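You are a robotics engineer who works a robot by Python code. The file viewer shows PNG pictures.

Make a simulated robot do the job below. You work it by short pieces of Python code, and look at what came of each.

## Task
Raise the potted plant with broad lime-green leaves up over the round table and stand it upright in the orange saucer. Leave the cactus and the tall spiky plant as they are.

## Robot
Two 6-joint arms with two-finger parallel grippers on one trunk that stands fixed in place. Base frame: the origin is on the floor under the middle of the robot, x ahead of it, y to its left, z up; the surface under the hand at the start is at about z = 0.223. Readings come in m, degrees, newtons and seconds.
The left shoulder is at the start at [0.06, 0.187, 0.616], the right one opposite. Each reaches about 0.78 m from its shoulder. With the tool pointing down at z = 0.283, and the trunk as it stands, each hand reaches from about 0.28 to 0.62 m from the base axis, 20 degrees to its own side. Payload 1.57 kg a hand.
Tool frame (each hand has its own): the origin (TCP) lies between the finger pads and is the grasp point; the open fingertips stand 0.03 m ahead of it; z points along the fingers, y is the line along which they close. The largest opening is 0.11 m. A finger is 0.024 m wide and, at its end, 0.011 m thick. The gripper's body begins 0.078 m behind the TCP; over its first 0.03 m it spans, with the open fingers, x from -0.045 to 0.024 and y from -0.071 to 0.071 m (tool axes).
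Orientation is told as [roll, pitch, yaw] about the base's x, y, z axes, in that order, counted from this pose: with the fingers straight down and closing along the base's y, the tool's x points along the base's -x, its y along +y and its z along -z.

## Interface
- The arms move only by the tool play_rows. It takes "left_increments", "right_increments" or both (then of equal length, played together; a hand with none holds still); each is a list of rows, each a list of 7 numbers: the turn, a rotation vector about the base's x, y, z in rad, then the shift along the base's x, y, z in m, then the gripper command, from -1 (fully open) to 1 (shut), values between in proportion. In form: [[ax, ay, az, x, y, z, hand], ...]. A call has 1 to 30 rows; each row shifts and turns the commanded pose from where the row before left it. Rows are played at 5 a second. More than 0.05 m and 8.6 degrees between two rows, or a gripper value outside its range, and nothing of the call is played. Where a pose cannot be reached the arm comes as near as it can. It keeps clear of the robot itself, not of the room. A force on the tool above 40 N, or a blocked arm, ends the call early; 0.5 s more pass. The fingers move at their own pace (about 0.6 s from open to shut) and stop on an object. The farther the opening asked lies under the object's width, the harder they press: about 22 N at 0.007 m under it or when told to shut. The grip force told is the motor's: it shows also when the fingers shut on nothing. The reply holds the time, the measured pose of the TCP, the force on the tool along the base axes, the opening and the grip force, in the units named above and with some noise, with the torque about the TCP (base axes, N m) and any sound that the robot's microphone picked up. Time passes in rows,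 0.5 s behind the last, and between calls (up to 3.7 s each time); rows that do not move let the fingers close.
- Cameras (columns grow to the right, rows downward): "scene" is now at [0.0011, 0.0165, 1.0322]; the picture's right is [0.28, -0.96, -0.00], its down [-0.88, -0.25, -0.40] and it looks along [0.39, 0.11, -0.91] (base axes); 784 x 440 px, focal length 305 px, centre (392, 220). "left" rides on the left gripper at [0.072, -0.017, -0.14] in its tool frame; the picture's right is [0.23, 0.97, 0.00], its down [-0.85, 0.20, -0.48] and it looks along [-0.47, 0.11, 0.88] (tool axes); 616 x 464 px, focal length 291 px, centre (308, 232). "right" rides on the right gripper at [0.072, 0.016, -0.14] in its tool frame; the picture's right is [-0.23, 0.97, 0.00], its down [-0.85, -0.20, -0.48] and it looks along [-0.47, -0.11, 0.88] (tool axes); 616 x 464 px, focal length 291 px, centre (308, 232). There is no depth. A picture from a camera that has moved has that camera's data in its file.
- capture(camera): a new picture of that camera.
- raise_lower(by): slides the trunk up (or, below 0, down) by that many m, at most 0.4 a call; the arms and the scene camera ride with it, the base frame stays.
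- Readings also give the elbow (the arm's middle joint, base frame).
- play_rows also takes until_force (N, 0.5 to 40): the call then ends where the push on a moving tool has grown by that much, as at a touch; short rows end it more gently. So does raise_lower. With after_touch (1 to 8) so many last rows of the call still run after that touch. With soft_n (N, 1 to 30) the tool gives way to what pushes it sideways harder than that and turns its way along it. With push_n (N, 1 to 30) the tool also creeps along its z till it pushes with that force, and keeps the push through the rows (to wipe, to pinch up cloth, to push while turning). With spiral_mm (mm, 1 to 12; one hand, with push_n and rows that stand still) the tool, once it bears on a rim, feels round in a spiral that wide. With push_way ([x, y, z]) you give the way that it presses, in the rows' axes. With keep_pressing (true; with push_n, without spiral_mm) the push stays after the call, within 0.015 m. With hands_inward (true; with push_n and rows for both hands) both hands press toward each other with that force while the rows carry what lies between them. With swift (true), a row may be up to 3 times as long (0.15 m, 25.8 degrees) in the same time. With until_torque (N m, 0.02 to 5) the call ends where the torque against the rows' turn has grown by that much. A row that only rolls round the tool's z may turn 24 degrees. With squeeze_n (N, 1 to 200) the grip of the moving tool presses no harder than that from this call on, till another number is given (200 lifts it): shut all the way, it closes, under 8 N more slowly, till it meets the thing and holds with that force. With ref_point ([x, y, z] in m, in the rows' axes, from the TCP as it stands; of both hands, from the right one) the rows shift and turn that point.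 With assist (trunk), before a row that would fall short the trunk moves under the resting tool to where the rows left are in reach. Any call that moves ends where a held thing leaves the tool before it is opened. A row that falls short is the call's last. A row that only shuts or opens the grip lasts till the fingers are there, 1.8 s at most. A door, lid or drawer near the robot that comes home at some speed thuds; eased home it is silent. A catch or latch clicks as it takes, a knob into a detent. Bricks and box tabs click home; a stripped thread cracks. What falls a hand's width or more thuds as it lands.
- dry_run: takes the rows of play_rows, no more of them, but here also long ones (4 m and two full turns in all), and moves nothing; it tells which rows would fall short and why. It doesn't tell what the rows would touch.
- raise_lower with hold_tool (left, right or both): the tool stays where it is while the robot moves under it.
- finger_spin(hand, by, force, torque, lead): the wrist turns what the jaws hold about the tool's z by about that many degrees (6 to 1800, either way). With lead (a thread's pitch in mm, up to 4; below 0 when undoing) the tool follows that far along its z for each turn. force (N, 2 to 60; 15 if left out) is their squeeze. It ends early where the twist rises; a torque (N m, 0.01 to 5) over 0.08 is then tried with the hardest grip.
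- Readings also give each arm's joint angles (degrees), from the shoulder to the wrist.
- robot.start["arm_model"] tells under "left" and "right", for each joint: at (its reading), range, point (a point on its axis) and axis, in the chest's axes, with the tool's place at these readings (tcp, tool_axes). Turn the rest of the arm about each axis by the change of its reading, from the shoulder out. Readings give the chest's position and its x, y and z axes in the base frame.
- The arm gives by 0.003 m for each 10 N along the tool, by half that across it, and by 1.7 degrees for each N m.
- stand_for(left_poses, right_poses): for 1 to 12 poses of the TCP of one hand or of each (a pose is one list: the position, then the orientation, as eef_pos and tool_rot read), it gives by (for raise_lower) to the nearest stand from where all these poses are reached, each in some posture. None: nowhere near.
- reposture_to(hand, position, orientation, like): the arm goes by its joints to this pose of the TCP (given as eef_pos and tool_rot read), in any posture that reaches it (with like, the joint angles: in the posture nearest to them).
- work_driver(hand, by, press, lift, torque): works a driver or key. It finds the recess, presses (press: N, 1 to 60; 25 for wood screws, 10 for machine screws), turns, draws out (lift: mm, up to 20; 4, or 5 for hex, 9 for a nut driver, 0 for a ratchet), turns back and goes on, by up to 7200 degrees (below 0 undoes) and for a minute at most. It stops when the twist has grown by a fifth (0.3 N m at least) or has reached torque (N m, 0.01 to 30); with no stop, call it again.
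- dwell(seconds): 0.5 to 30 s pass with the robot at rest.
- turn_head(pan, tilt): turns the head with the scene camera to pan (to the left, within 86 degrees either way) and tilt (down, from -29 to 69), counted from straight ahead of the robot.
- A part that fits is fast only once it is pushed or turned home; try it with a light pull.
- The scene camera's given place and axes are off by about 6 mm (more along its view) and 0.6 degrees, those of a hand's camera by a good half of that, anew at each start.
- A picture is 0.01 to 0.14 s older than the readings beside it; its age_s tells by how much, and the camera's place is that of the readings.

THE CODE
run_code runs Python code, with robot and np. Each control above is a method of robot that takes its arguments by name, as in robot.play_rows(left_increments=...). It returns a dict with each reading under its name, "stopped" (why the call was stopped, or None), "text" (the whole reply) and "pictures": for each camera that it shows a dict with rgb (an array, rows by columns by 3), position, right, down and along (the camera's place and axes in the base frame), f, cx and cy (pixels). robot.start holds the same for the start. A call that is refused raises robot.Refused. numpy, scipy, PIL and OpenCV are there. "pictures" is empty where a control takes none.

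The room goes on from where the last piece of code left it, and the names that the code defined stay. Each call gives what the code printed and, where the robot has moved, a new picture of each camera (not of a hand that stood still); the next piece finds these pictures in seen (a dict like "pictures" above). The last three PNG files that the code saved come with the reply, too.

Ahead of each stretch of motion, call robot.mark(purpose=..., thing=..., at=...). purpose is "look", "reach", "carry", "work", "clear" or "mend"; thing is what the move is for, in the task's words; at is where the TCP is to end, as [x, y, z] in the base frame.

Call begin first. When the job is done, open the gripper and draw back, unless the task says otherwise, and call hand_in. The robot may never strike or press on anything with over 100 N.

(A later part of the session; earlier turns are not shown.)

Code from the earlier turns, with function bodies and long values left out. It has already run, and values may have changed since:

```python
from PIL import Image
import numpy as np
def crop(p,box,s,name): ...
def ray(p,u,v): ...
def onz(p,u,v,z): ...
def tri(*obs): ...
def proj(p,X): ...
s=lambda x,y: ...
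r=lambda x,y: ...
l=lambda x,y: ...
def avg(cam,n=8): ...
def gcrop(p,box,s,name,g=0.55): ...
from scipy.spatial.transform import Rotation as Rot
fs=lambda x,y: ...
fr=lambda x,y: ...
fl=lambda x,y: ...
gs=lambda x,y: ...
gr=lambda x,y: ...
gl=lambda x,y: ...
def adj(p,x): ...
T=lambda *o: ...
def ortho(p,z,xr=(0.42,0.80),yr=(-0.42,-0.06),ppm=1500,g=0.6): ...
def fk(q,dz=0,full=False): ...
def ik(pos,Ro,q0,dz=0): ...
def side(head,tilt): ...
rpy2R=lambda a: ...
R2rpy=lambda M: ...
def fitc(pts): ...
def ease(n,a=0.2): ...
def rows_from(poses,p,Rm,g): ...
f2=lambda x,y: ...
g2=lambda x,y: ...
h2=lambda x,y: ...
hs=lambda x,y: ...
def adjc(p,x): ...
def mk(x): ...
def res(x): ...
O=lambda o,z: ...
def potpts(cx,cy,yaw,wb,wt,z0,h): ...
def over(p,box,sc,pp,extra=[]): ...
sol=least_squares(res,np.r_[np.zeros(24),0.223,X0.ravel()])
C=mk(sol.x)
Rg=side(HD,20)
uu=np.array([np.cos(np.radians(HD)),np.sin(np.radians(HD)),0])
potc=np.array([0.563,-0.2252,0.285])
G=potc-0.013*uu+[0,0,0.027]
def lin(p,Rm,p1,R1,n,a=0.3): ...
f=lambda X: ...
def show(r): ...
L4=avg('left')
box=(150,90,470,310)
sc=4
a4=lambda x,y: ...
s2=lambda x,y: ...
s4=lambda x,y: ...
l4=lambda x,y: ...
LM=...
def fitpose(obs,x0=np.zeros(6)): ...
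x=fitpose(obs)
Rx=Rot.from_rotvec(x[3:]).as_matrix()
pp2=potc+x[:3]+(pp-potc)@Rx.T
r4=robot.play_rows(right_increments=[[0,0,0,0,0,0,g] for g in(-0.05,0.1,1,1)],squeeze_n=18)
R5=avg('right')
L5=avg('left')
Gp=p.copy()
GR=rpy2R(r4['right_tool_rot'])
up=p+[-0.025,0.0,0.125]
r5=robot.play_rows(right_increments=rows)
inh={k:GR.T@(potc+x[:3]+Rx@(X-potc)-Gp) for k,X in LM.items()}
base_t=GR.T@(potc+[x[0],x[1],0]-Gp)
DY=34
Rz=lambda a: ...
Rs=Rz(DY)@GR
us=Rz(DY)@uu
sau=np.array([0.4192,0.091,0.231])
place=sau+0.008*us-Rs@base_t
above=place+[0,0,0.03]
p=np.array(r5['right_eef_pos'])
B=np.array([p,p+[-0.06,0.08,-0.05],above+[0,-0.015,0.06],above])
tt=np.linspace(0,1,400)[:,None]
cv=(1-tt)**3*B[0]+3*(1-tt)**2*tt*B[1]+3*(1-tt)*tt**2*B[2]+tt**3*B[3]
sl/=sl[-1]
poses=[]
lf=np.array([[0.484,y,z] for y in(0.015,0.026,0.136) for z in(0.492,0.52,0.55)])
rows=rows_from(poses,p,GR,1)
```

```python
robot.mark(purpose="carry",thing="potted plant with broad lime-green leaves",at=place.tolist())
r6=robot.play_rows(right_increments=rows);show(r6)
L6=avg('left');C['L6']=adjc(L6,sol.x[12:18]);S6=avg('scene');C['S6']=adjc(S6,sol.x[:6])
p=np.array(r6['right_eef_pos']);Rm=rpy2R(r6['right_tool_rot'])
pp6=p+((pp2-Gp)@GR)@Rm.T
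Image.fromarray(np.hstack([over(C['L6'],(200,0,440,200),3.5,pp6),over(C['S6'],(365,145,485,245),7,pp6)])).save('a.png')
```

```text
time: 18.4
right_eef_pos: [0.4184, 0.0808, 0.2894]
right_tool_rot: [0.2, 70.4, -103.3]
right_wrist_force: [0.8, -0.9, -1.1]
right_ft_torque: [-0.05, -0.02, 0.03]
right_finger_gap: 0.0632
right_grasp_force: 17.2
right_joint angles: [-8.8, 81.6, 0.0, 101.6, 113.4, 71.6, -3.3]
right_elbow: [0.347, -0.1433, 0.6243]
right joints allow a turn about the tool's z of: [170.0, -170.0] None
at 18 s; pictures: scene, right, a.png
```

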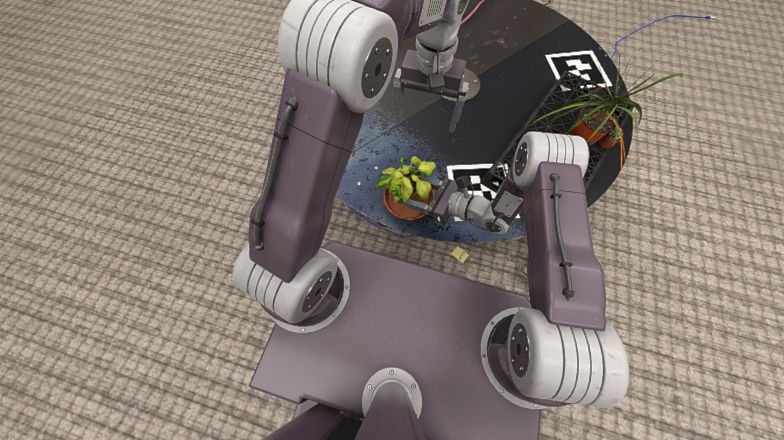

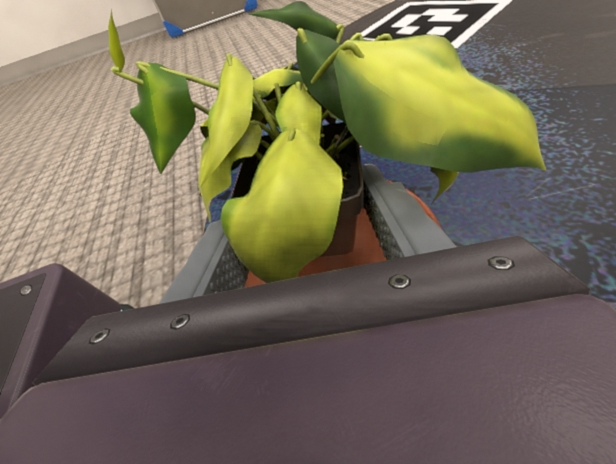

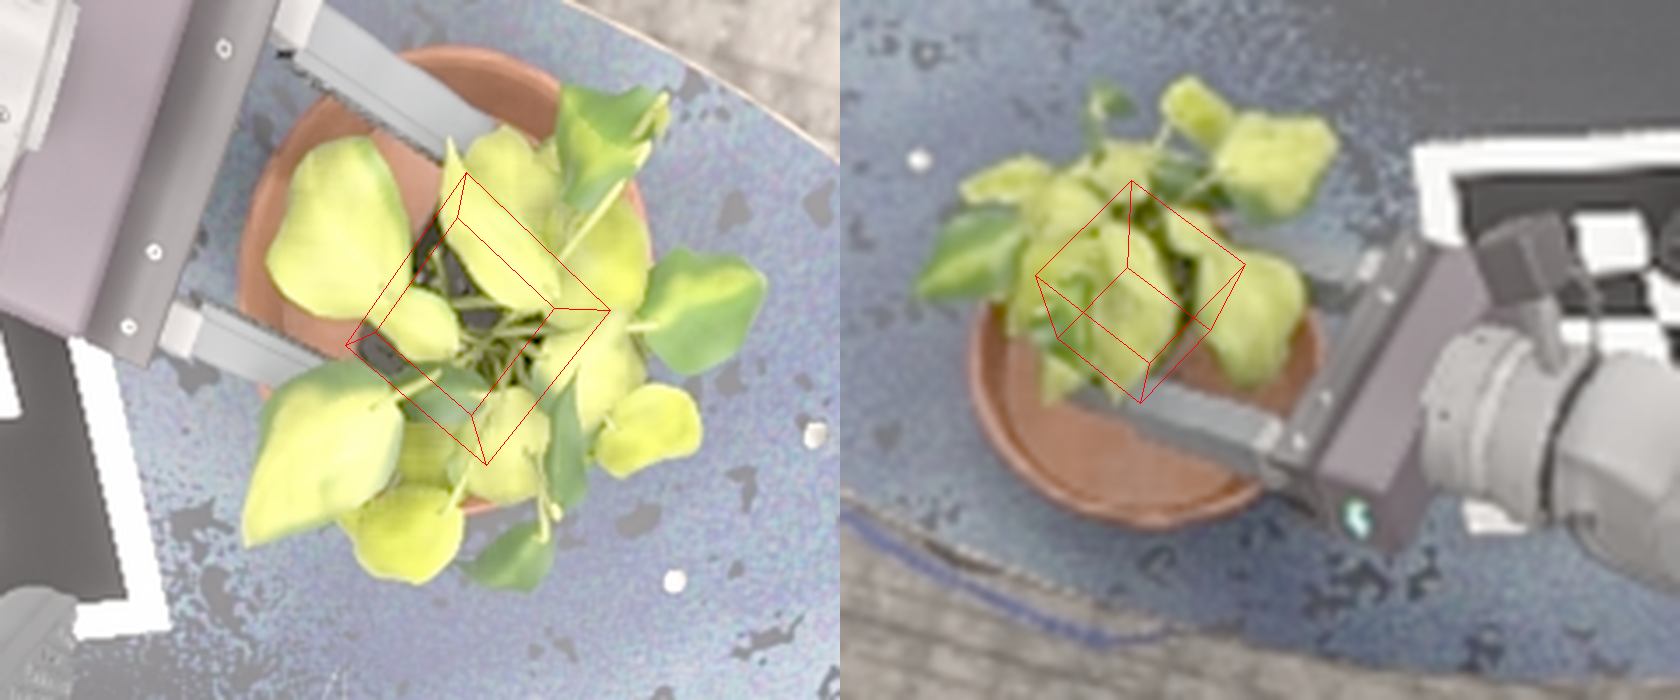

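```python
dz=[-0.005]*5+[-0.003,-0.002,-0.0015,-0.0015,-0.001,-0.001,-0.001,-0.001,-0.001]
rows=[[0,0,0,-0.0004 if i<5 else 0,0,d,1] for i,d in enumerate(dz)]
robot.mark(purpose="carry",thing="potted plant with broad lime-green leaves",at=place.tolist())
r7=robot.play_rows(right_increments=rows,until_force=3);show(r7)
L7=avg('left');S7=avg('scene')
Image.fromarray(np.hstack([np.array(gcrop(L7,(200,0,440,200),3.5,'t.jpg')),np.array(gcrop(S7,(365,145,485,245),7,'t.jpg'))])).save('a.png')
```

```text
time: 20.7
right_eef_pos: [0.4162, 0.0812, 0.2593]
right_tool_rot: [0.1, 70.3, -103.4]
right_wrist_force: [-0.3, 0.3, -0.8]
right_ft_torque: [0.01, 0.02, -0.01]
right_finger_gap: 0.0632
right_grasp_force: 17.1
right_joint angles: [-8.8, 87.5, 0.0, 95.8, 113.4, 71.6, -3.4]
right_elbow: [0.3434, -0.1418, 0.5953]
right joints allow a turn about the tool's z of: [170.0, -170.0]
stopped in row 9 (right hand): the force on the tool changed by as much as was asked; the commanded pose now lies on the row's line, as far along as the tool got stopped in row 9 (right hand): the force on the tool changed by as much as was asked; the commanded pose now lies on the row's line, as far along as the tool got
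at 21 s; pictures: scene, right, a.png
```

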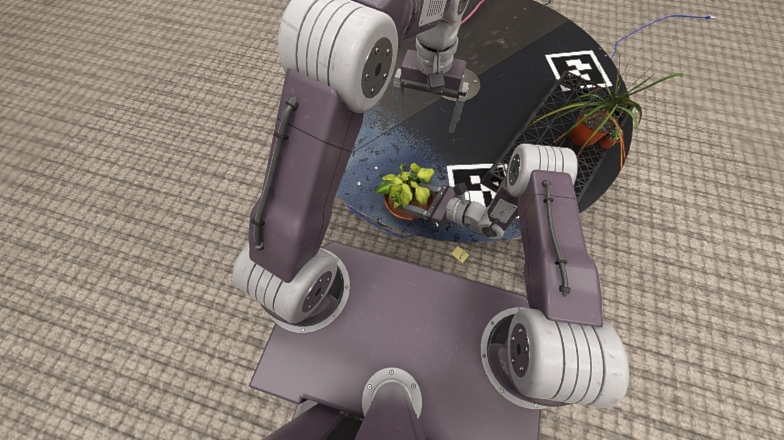

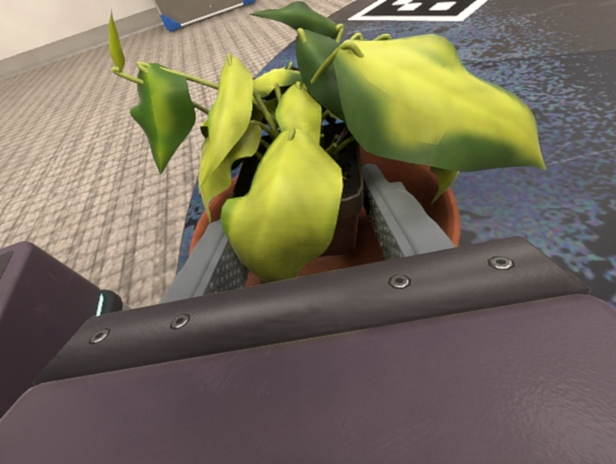

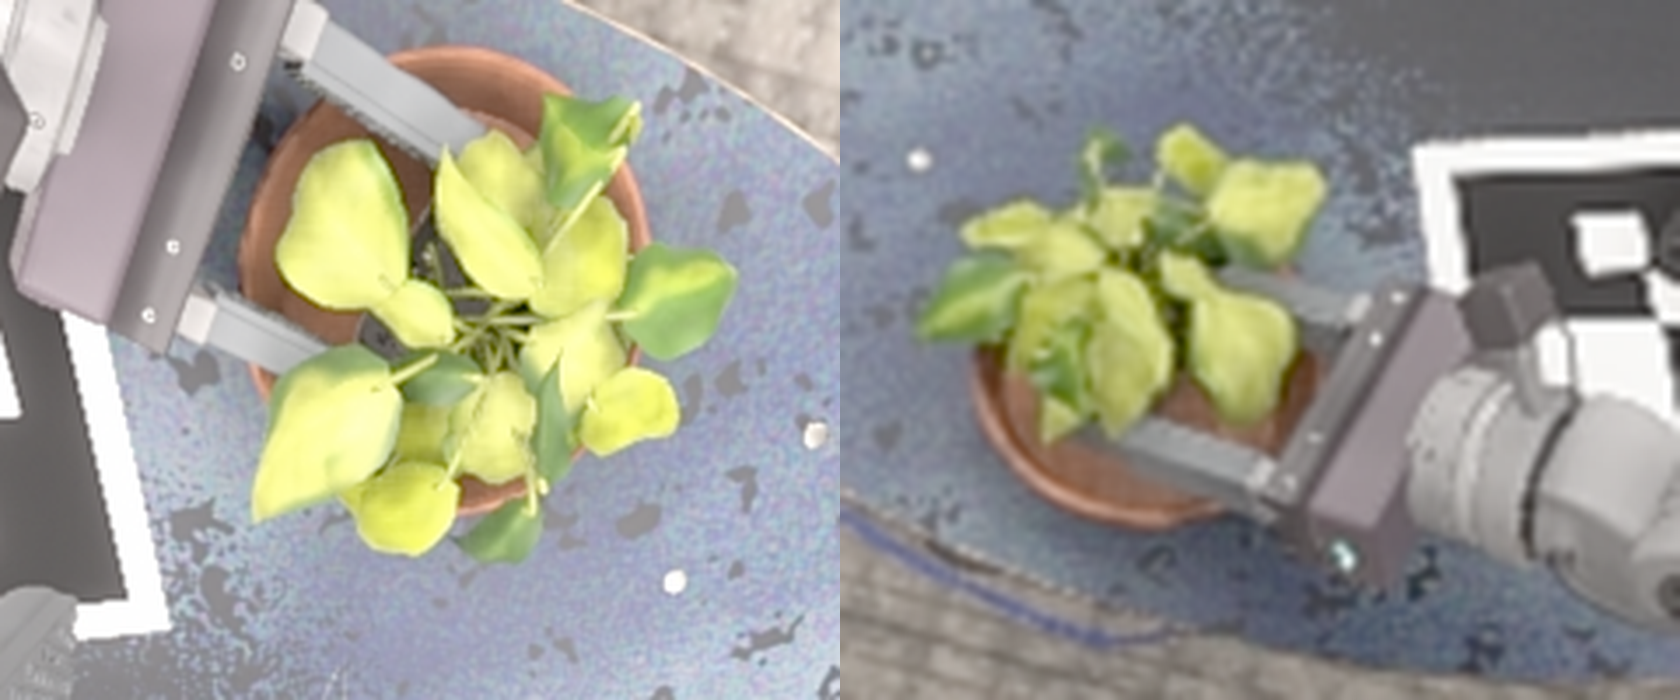

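```python
p=np.array(r7['right_eef_pos']);Rm=rpy2R(r7['right_tool_rot'])
g70=1-2*0.071/0.11
steps=[0,0,0,0.003,0.006,0.009,0.012,0.015,0.018,0.02,0.02,0.02,0.016,0.008,0.003]
gs_=[g70]*11+[-0.6,-1,-1,-1]
rows=[[0,0,0,*(-Rm[:,2]*s_),g] for s_,g in zip(steps,gs_)]
end=p-Rm[:,2]*sum(steps)
d_=robot.dry_run(right_increments=rows);print(d_['text'])
if 'every row is in reach' in d_['text']:
    robot.mark(purpose="clear",thing="potted plant with broad lime-green leaves",at=end.tolist())
    r8=robot.play_rows(right_increments=rows);show(r8)
    L8=avg('left');S8=avg('scene');R8=avg('right')
    Image.fromarray(np.hstack([np.array(gcrop(L8,(200,0,440,200),3.5,'t.jpg')),np.array(gcrop(S8,(365,145,485,245),7,'t.jpg'))])).save('a.png')
    gcrop(R8,(180,30,450,270),4,'b.png',0.7)
```

```text
every row is in reach
time: 24.5
right_eef_pos: [0.3835, -0.0555, 0.31]
right_tool_rot: [0.0, 70.3, -103.5]
right_wrist_force: [-0.6, -0.3, -0.3]
right_ft_torque: [0.0, -0.02, 0.03]
right_finger_gap: 0.1099
right_grasp_force: 0.0
right_joint angles: [18.6, 77.3, 0.0, 110.9, 87.9, 69.7, -8.7]
right_elbow: [0.3302, -0.2756, 0.6452]
right joints allow a turn about the tool's z of: [180.0, -160.0] None
at 25 s; pictures: scene, right, a.png, b.png
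```

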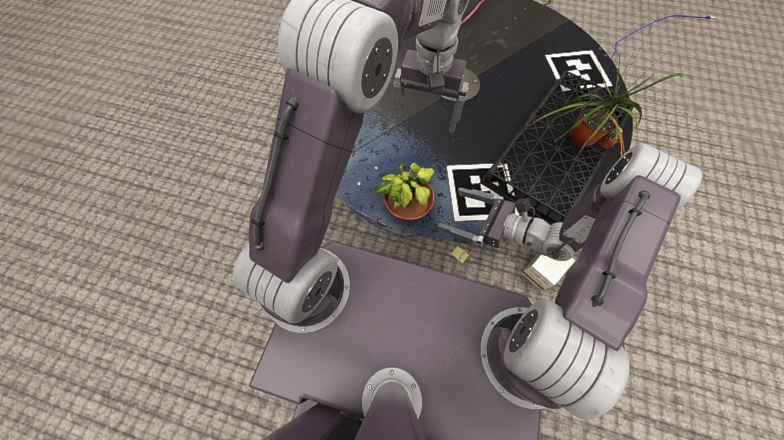

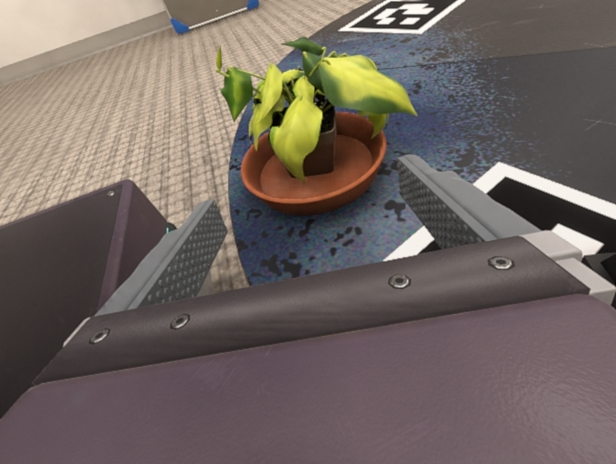

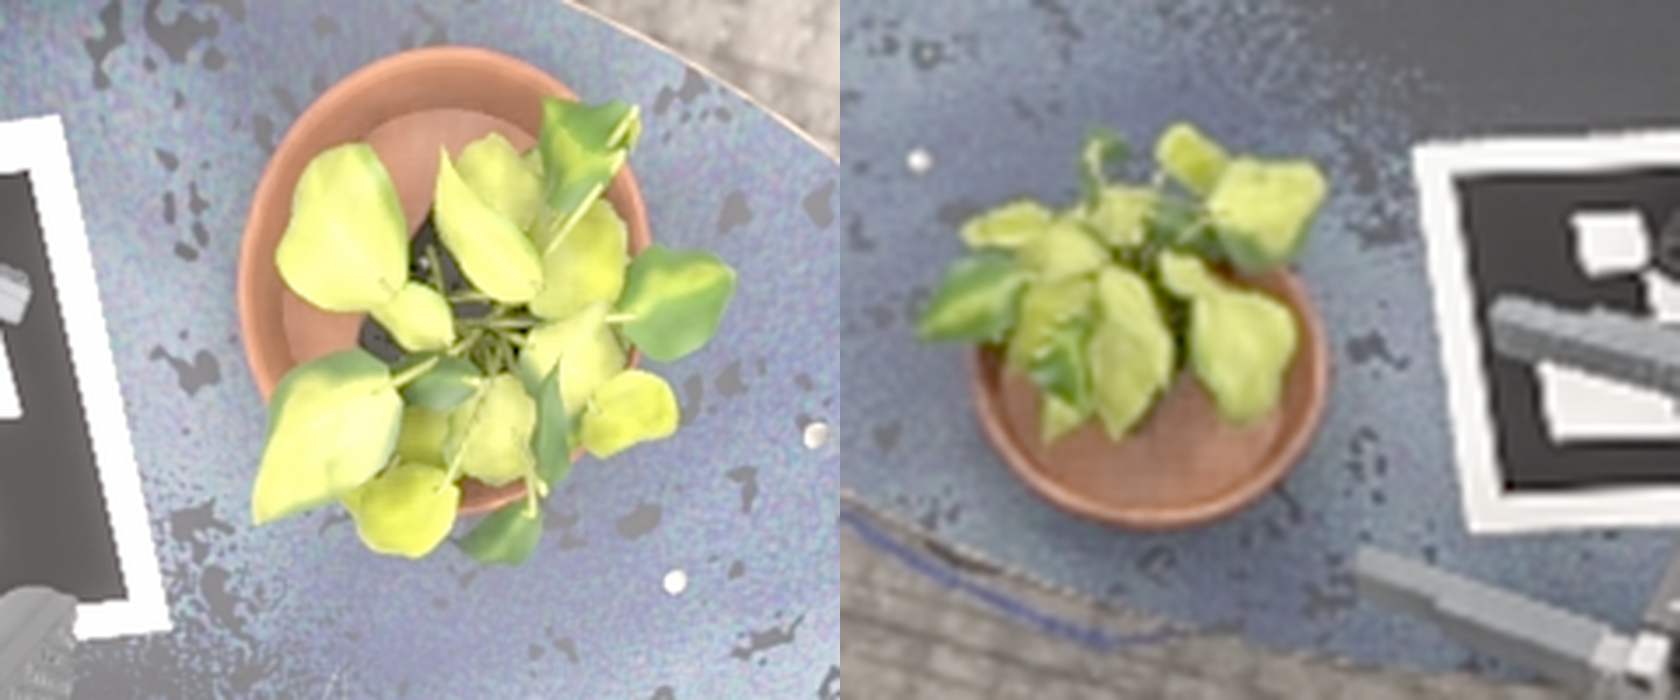

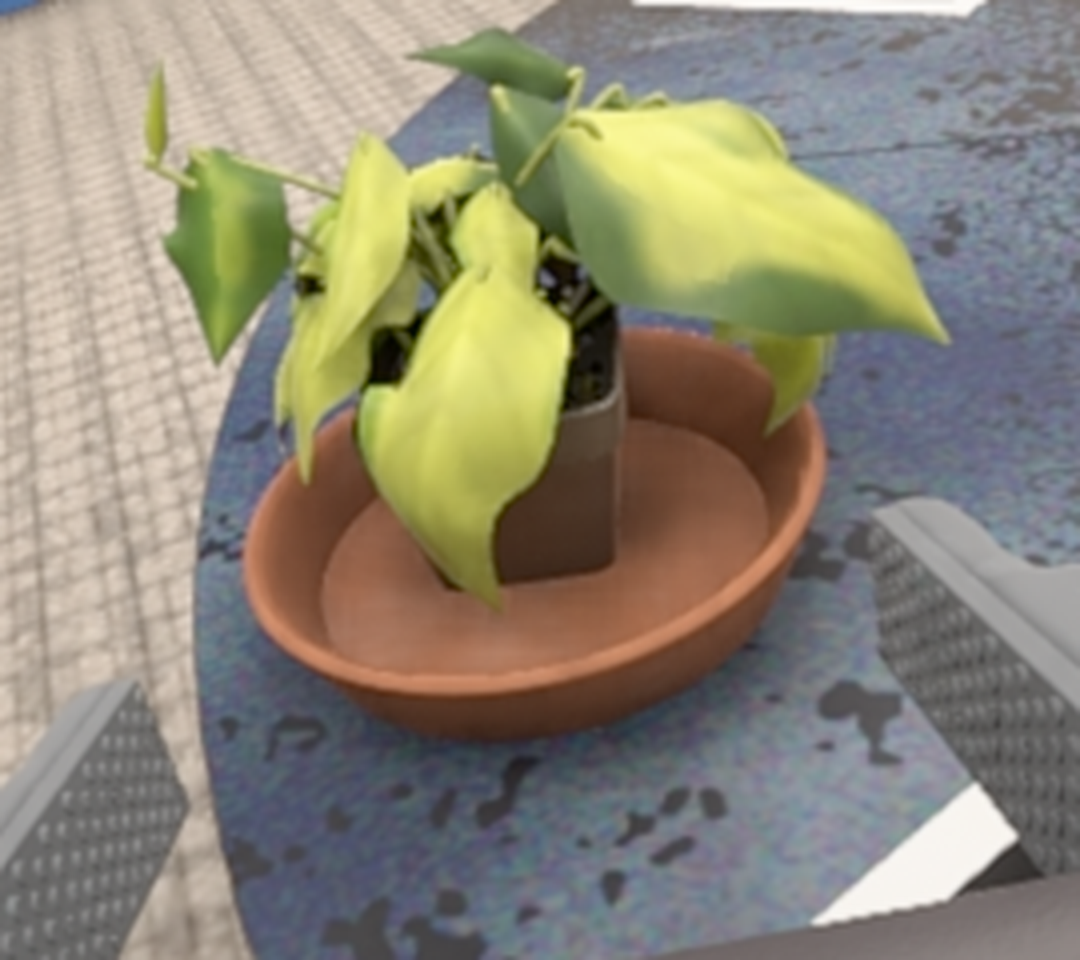

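Request:
hand_in()

```text
Handed in.
```

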